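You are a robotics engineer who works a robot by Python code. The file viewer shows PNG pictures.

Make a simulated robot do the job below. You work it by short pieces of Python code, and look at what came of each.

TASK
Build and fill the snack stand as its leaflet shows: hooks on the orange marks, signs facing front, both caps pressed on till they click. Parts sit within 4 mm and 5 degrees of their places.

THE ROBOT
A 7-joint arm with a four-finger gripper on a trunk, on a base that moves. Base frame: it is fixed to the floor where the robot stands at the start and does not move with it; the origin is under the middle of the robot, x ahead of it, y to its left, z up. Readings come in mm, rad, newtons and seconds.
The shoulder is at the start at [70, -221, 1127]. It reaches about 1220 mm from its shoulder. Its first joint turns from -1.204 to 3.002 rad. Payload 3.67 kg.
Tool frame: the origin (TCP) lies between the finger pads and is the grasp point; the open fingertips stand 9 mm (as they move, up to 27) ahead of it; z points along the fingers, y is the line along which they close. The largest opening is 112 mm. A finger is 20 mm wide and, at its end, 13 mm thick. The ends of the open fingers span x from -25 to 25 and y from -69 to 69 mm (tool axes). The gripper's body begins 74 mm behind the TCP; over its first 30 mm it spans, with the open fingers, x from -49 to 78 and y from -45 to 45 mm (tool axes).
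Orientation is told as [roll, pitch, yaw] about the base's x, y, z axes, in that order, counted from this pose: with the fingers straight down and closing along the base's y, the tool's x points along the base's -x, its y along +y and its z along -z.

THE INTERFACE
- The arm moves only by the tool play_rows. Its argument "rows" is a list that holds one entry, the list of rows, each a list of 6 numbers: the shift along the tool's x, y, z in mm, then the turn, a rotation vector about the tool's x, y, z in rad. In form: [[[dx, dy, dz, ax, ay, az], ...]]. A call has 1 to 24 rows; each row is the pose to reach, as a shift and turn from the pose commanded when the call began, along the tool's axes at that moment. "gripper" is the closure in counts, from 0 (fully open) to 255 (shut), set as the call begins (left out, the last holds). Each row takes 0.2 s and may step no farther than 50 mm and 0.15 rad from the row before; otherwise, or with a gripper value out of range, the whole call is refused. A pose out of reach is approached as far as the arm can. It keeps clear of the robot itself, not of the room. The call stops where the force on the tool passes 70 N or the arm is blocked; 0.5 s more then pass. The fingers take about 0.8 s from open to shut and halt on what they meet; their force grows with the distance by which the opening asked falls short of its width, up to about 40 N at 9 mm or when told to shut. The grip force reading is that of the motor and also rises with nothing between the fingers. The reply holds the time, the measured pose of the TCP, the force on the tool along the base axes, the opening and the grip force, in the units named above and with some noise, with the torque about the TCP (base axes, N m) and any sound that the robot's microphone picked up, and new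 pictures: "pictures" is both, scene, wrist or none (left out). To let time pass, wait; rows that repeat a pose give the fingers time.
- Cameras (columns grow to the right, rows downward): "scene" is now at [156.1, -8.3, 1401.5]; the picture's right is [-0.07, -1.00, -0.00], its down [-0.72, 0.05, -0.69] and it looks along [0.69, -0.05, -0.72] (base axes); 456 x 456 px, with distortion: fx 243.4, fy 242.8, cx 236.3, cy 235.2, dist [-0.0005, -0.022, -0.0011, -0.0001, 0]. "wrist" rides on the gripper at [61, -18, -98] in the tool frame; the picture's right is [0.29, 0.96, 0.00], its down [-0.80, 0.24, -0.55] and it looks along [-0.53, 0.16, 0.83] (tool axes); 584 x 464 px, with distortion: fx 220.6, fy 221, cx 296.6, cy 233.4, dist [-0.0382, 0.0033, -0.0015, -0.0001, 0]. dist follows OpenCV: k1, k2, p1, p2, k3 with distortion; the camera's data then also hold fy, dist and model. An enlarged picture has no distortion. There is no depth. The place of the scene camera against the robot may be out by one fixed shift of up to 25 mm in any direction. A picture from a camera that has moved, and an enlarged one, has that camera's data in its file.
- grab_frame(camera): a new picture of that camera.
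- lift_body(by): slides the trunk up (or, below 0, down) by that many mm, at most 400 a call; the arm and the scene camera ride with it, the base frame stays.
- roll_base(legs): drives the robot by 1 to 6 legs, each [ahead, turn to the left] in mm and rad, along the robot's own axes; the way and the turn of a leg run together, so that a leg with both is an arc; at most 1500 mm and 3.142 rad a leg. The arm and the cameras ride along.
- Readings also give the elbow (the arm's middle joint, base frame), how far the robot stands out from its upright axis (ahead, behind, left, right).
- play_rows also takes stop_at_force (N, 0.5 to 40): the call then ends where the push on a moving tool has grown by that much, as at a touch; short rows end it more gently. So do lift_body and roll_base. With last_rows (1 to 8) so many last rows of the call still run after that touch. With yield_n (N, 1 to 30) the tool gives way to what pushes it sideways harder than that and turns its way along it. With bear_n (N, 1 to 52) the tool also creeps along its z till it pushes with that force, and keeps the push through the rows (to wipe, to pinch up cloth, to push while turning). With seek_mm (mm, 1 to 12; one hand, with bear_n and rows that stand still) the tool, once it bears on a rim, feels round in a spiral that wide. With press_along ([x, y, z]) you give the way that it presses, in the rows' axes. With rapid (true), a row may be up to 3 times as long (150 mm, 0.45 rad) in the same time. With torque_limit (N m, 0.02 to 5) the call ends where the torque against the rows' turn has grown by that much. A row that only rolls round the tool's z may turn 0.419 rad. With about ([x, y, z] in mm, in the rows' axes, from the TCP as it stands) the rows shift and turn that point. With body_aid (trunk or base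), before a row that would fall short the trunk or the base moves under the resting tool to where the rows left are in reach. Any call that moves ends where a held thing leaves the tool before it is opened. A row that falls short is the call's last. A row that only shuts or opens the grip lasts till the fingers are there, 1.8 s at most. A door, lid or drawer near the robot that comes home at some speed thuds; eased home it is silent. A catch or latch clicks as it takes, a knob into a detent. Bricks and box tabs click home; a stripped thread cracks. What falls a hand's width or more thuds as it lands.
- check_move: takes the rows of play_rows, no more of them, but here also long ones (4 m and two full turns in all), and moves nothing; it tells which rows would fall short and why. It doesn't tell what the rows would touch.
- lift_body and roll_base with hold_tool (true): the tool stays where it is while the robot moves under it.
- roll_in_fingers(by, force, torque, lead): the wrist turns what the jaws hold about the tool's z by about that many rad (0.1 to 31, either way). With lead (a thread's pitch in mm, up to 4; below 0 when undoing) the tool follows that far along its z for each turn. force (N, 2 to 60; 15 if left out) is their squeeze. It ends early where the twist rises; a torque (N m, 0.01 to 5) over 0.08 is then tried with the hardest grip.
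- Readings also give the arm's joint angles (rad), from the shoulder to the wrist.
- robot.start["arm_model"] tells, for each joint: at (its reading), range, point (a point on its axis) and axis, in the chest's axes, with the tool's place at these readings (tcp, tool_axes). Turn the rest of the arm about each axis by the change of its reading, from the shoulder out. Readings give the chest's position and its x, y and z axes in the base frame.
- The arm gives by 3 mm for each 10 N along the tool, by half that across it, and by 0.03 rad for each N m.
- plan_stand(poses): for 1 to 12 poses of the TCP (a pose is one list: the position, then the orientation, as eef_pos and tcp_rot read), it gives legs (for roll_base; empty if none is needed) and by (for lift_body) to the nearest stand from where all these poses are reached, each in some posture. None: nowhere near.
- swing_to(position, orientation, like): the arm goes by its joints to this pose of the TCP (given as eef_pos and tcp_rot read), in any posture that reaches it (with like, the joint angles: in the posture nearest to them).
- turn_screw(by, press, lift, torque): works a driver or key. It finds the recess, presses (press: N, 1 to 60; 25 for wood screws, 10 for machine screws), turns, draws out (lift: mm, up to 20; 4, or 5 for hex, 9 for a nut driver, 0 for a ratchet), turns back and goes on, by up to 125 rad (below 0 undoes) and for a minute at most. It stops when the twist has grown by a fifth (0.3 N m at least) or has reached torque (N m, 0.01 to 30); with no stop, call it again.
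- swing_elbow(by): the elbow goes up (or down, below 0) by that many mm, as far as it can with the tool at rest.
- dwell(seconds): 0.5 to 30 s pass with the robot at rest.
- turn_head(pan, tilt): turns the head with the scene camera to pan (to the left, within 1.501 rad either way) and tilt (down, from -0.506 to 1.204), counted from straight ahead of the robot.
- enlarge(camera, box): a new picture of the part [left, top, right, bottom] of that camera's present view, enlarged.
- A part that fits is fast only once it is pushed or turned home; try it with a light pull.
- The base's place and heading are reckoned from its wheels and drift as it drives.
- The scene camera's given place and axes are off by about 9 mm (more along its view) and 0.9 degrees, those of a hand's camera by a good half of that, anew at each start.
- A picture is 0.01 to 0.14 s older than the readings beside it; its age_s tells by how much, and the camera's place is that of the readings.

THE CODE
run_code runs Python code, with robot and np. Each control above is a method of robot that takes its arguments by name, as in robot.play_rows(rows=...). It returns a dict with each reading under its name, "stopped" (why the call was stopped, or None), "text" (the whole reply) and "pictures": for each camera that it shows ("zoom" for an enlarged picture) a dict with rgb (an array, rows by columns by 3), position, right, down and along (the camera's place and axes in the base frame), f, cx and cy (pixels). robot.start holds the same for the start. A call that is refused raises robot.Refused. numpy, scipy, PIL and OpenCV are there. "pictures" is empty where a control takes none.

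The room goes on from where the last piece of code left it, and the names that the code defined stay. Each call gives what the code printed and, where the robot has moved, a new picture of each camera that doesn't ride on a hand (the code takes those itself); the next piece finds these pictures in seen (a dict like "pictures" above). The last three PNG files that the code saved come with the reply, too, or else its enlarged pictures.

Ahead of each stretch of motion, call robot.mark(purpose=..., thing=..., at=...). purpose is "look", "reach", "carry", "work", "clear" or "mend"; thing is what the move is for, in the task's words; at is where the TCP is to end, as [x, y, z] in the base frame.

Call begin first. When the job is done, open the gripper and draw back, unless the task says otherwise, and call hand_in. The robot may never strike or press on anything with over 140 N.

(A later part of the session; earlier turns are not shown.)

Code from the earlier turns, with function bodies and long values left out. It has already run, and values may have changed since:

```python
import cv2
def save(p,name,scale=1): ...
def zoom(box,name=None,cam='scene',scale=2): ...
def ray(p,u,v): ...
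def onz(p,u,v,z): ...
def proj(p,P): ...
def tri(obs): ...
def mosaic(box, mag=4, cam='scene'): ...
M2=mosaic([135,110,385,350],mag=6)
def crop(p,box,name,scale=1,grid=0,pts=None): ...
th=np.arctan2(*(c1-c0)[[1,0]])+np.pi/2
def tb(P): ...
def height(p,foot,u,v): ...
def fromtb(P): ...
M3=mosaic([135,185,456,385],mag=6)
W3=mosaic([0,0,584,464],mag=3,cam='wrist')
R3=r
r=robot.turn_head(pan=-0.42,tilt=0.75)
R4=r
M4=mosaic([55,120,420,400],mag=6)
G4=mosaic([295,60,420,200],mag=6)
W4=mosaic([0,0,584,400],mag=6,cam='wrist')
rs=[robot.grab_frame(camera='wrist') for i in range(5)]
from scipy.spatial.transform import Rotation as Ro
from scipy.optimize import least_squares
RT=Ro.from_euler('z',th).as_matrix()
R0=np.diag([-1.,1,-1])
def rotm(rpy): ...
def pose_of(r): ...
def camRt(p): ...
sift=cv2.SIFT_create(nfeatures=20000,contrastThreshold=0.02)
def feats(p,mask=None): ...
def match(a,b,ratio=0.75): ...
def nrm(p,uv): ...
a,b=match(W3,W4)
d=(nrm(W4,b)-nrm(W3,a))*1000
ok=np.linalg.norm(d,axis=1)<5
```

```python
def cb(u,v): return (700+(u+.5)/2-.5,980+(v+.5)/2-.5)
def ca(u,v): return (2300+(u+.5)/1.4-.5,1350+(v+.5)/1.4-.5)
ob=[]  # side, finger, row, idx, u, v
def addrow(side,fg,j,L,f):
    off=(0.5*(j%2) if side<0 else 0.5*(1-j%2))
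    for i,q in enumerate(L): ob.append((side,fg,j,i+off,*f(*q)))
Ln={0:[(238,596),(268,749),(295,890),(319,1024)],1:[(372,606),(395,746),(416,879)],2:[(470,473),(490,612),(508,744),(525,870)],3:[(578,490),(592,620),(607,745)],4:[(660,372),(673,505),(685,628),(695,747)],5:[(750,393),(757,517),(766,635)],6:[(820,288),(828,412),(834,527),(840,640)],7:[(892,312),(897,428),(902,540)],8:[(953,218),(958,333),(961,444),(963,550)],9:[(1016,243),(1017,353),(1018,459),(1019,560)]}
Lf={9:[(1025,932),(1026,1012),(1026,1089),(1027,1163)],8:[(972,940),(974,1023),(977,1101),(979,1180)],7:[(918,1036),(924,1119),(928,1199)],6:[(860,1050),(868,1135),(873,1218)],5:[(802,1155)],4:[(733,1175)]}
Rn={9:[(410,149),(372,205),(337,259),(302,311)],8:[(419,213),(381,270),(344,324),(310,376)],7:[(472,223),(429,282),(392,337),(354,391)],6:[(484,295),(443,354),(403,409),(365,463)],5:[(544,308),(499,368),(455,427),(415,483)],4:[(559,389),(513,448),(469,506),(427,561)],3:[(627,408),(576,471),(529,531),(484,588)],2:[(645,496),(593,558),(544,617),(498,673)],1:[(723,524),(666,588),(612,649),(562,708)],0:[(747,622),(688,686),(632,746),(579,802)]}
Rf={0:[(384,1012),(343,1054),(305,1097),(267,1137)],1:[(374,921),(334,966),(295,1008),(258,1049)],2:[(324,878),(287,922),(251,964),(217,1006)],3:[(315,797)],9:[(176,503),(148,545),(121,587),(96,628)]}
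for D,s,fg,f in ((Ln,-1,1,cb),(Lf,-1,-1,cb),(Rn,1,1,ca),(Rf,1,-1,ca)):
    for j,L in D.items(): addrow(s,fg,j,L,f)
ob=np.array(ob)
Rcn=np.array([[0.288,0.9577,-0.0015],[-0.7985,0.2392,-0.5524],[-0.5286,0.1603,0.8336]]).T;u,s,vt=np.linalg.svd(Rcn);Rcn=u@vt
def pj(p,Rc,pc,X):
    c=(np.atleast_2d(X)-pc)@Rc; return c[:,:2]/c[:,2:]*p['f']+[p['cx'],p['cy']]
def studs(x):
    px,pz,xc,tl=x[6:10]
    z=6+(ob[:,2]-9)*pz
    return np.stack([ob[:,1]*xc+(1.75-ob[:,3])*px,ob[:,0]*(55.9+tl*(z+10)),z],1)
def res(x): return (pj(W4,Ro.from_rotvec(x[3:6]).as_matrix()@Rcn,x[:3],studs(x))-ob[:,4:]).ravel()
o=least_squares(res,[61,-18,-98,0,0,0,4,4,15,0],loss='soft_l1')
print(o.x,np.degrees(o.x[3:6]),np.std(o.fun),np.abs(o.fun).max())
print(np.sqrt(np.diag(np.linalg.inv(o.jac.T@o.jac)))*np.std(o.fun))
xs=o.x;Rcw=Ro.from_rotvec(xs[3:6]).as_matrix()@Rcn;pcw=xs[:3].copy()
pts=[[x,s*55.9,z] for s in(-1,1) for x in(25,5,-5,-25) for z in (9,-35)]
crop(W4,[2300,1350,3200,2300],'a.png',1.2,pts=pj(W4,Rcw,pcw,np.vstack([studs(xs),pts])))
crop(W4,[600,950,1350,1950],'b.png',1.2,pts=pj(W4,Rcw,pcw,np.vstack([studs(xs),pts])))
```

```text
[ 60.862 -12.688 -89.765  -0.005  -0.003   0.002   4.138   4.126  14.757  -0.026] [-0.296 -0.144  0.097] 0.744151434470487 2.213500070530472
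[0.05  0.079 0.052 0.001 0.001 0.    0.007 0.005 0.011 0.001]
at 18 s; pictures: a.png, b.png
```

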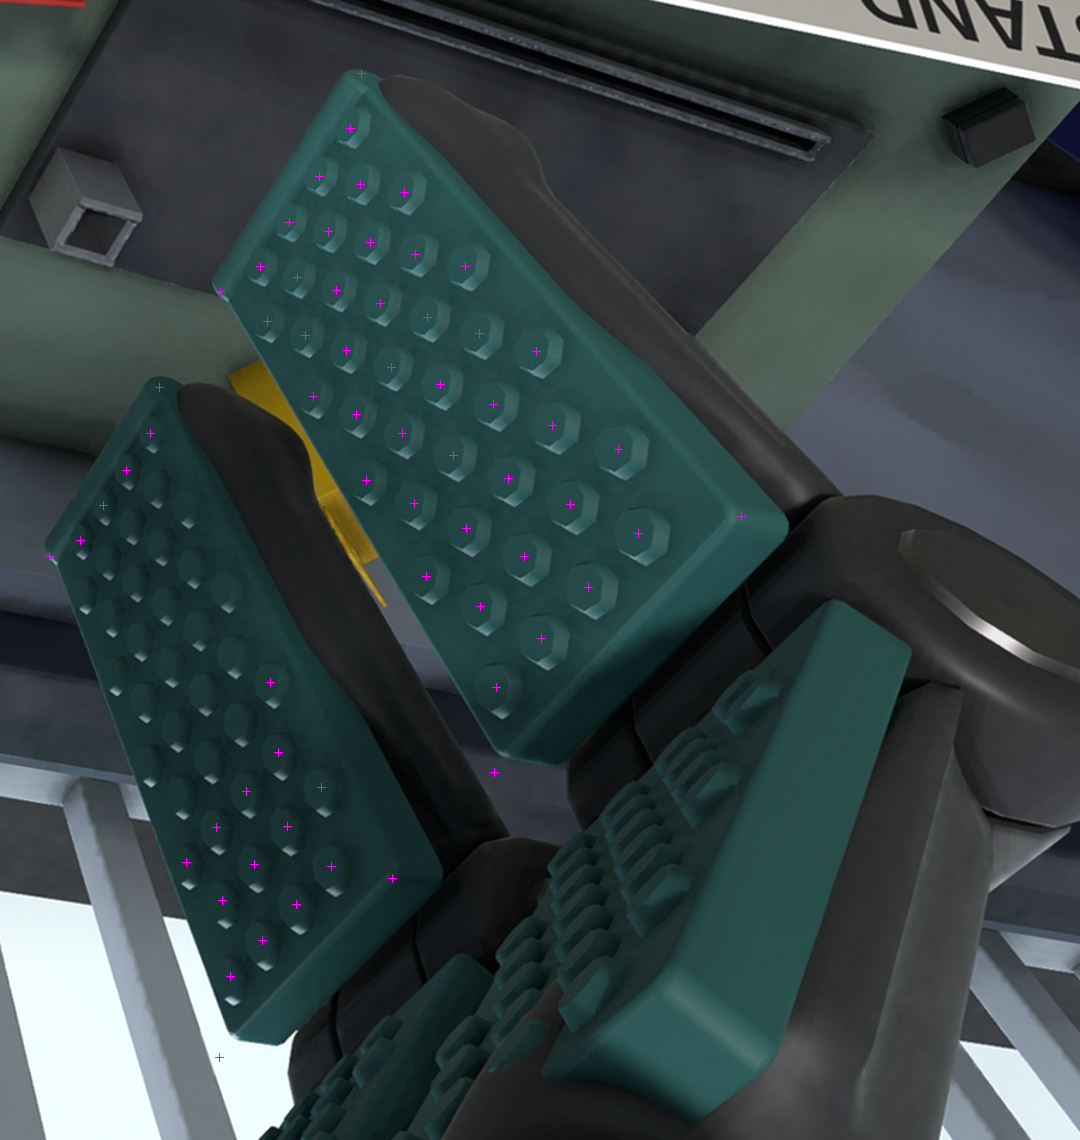

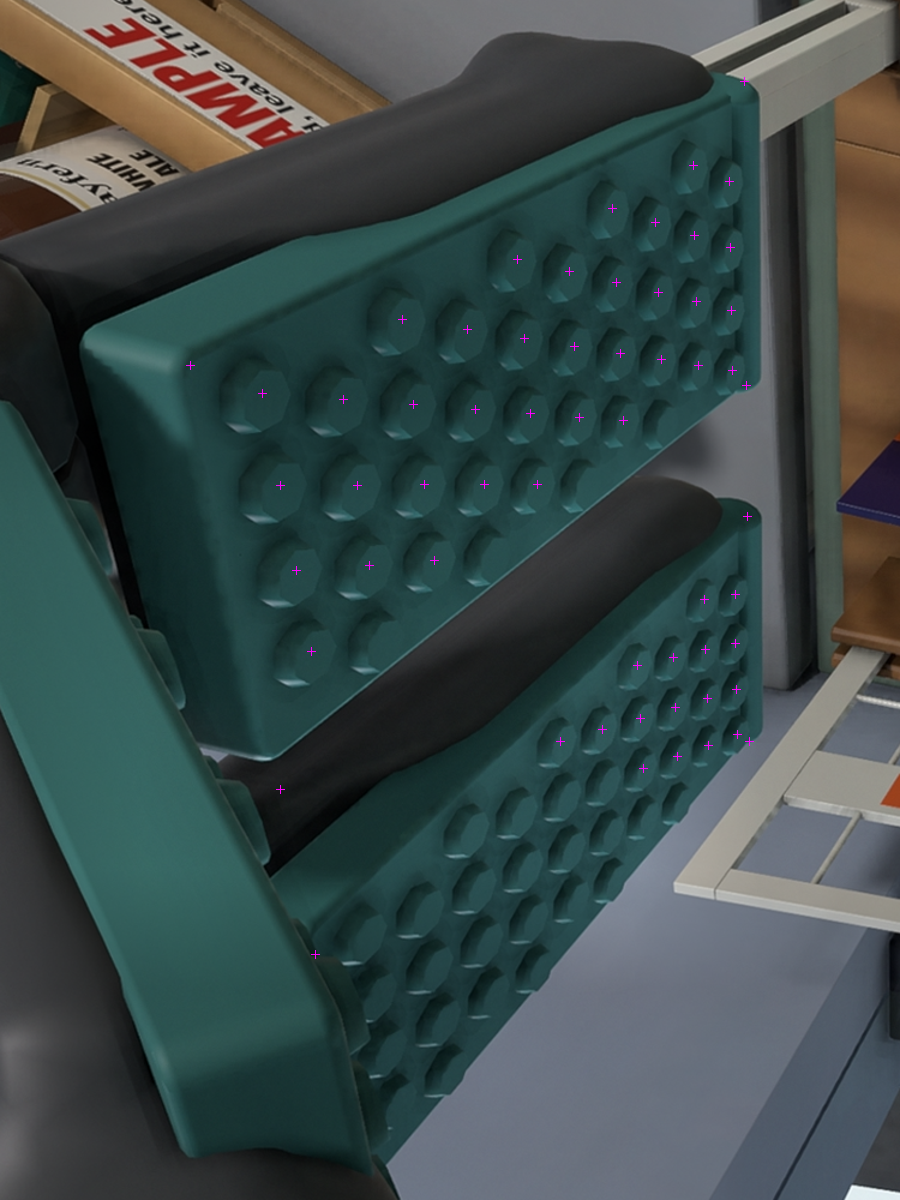

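```python
pcw=np.array([61.9,-12.9,-91.8])
crop(W4,[560,480,1660,1300],'a.png',1.5,grid=50)
crop(W4,[1250,1200,2450,1900],'b.png',1.5,grid=50)
crop(M4,[1000,420,2050,1330],'c.png',1.6,grid=50)
```

```text
at 18 s; pictures: a.png, b.png, c.png
```

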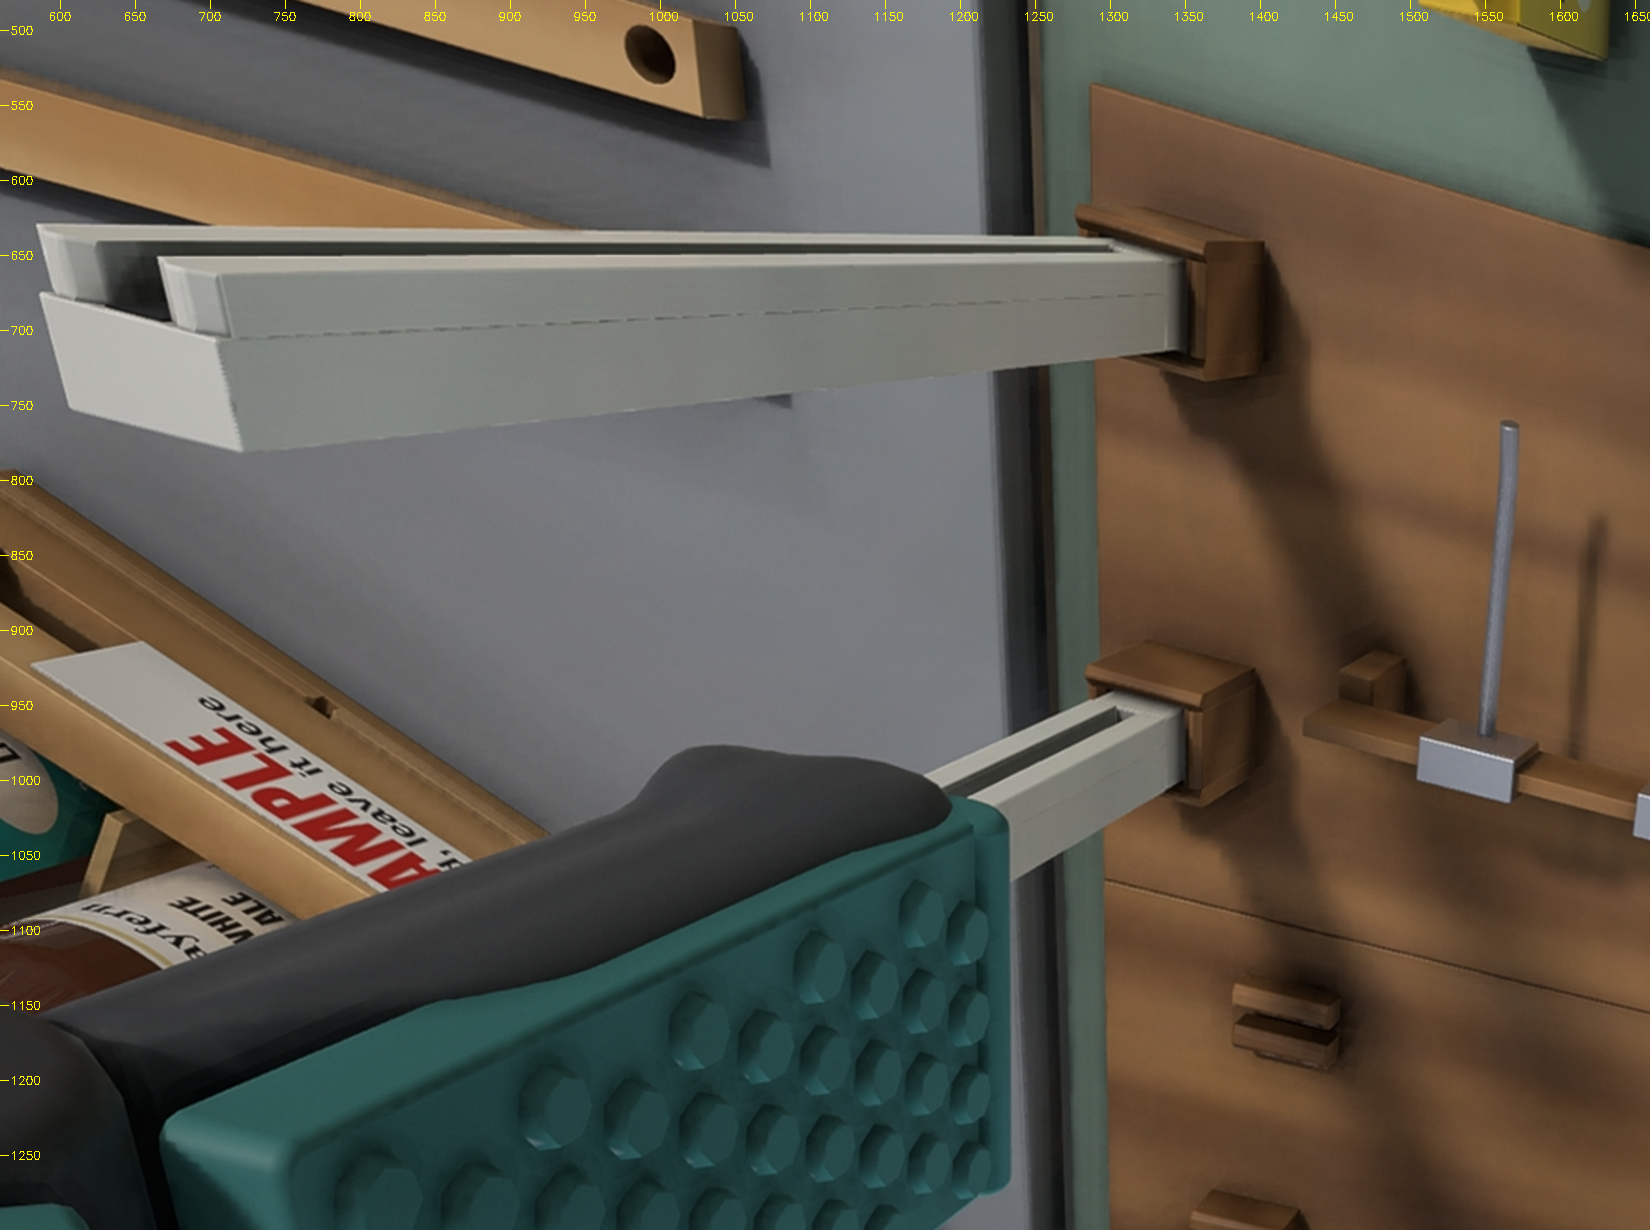

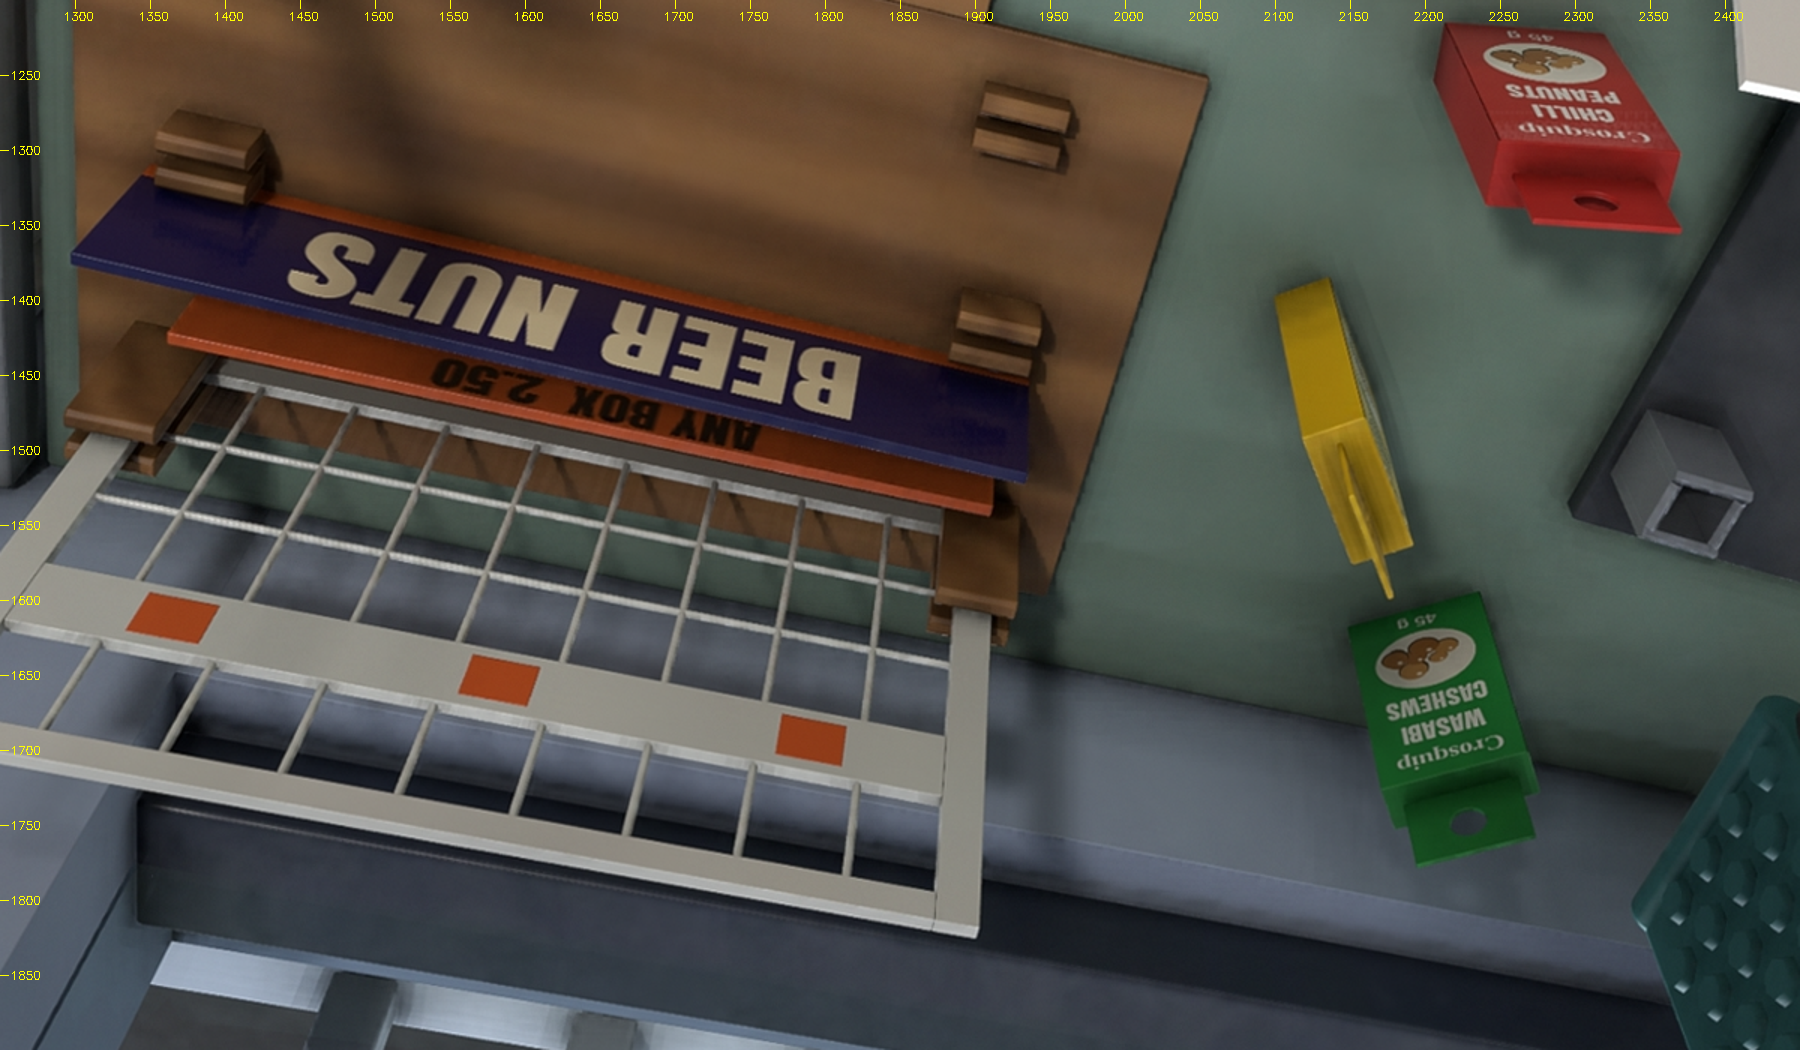

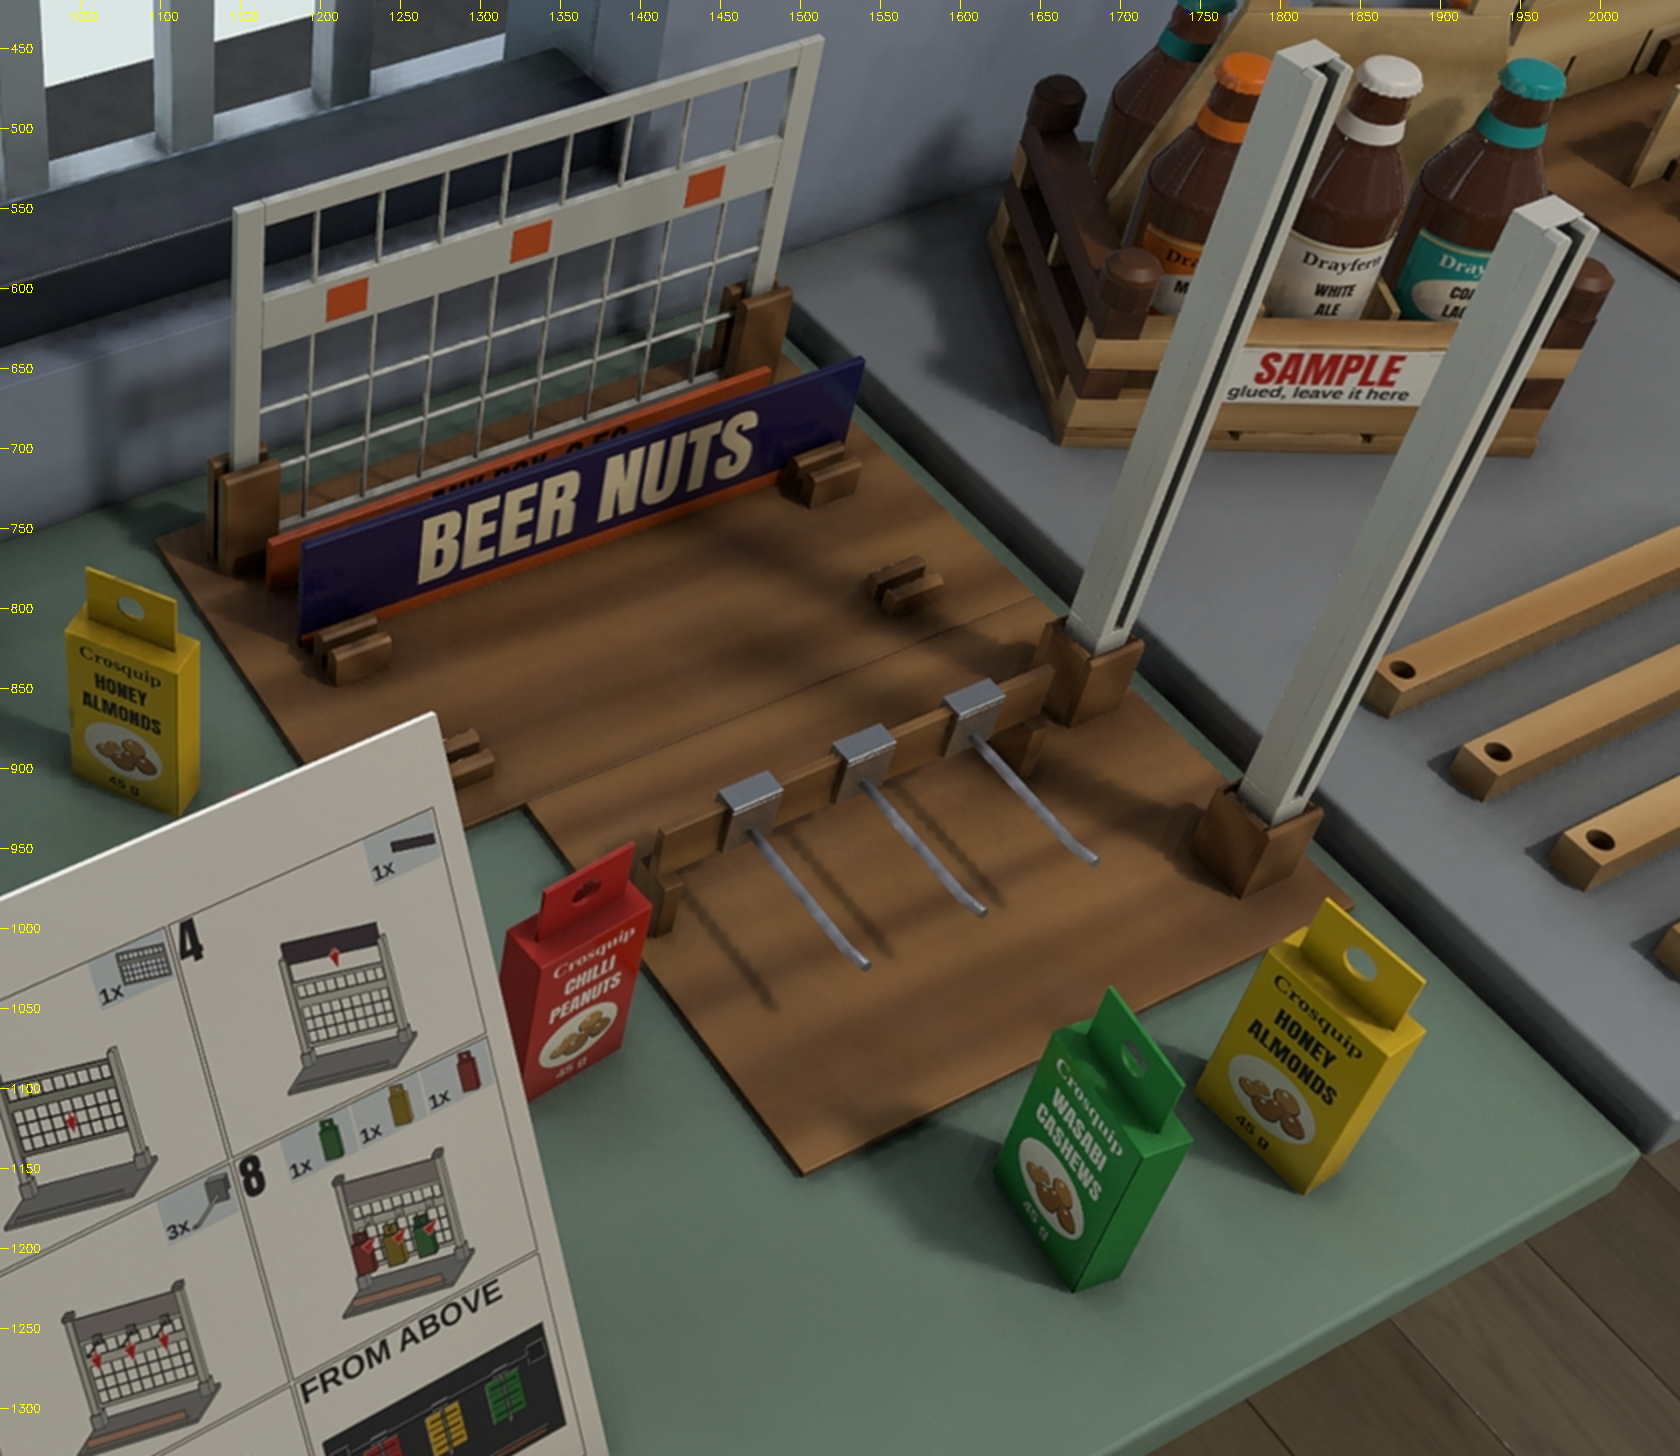

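```python
def setcam(p,R,t): p['R']=R;p['t']=t
for p in (M2,M3,M4,G4): setcam(p,*camRt(p))
PCN=np.array([62.5,-16.2,-97.7])   # reported camera place in tool frame
def tool_est(W,r=None):
    Rc,pc=camRt(W); R=Rc@Rcn.T; p=pc-R@PCN
    if r is not None:
        p2,R2=pose_of(r); p=(p+p2)/2; R=Ro.from_matrix([R,R2]).mean().as_matrix()
    return p,R
def setwrist(W,r=None):
    p,R=tool_est(W,r); W['tp']=p;W['tR']=R; setcam(W,R@Rcw,p+R@pcw); return W
setwrist(W3,R3);setwrist(W4,R4)
def P2(p,X): return pj(p,p['R'],p['t'],np.array(X,float))
def RAY(p,u,v):
    d=p['R']@np.array([(u-p['cx'])/p['f'],(v-p['cy'])/p['f'],1]); return p['t'],d/np.linalg.norm(d)
def ONZ(p,u,v,z):
    o,d=RAY(p,u,v); return o+d*(z-o[2])/d[2]
def ONP(p,u,v,P0,n):
    o,d=RAY(p,u,v); return o+d*((np.array(P0)-o)@n)/(d@n)
def TRI(obs):
    A=np.zeros((3,3));b=np.zeros(3);L=[]
    for p,u,v in obs:
        o,d=RAY(p,u,v);M=np.eye(3)-np.outer(d,d);A+=M;b+=M@o;L.append((o,M))
    X=np.linalg.solve(A,b)
    return X,[round(float(np.linalg.norm(M@(X-o))),2) for o,M in L]
def ortho(p,O,ex,ey,w,h,s):
    # picture of the plane O+ex*u*s+ey*v*s
    K=np.array([[p['f'],0,p['cx']],[0,p['f'],p['cy']],[0,0,1]])
    H=K@p['R'].T@np.stack([np.array(ex)*s,np.array(ey)*s,np.array(O)-p['t']],1)
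    return cv2.warpPerspective(p['rgb'],H,(w,h),flags=cv2.INTER_CUBIC|cv2.WARP_INVERSE_MAP),H
def happ(H,uv):
    q=np.c_[np.atleast_2d(uv),np.ones(len(np.atleast_2d(uv)))]@H.T; return q[:,:2]/q[:,2:]
crop(W4,[1450,200,2650,1150],'a.png',1.4,grid=50)
crop(M4,[150,700,1450,1726],'b.png',1.4,grid=50)
crop(W4,[2350,620,3800,1600],'c.png',1.25,grid=50)
```

```text
at 18 s; pictures: a.png, b.png, c.png
```

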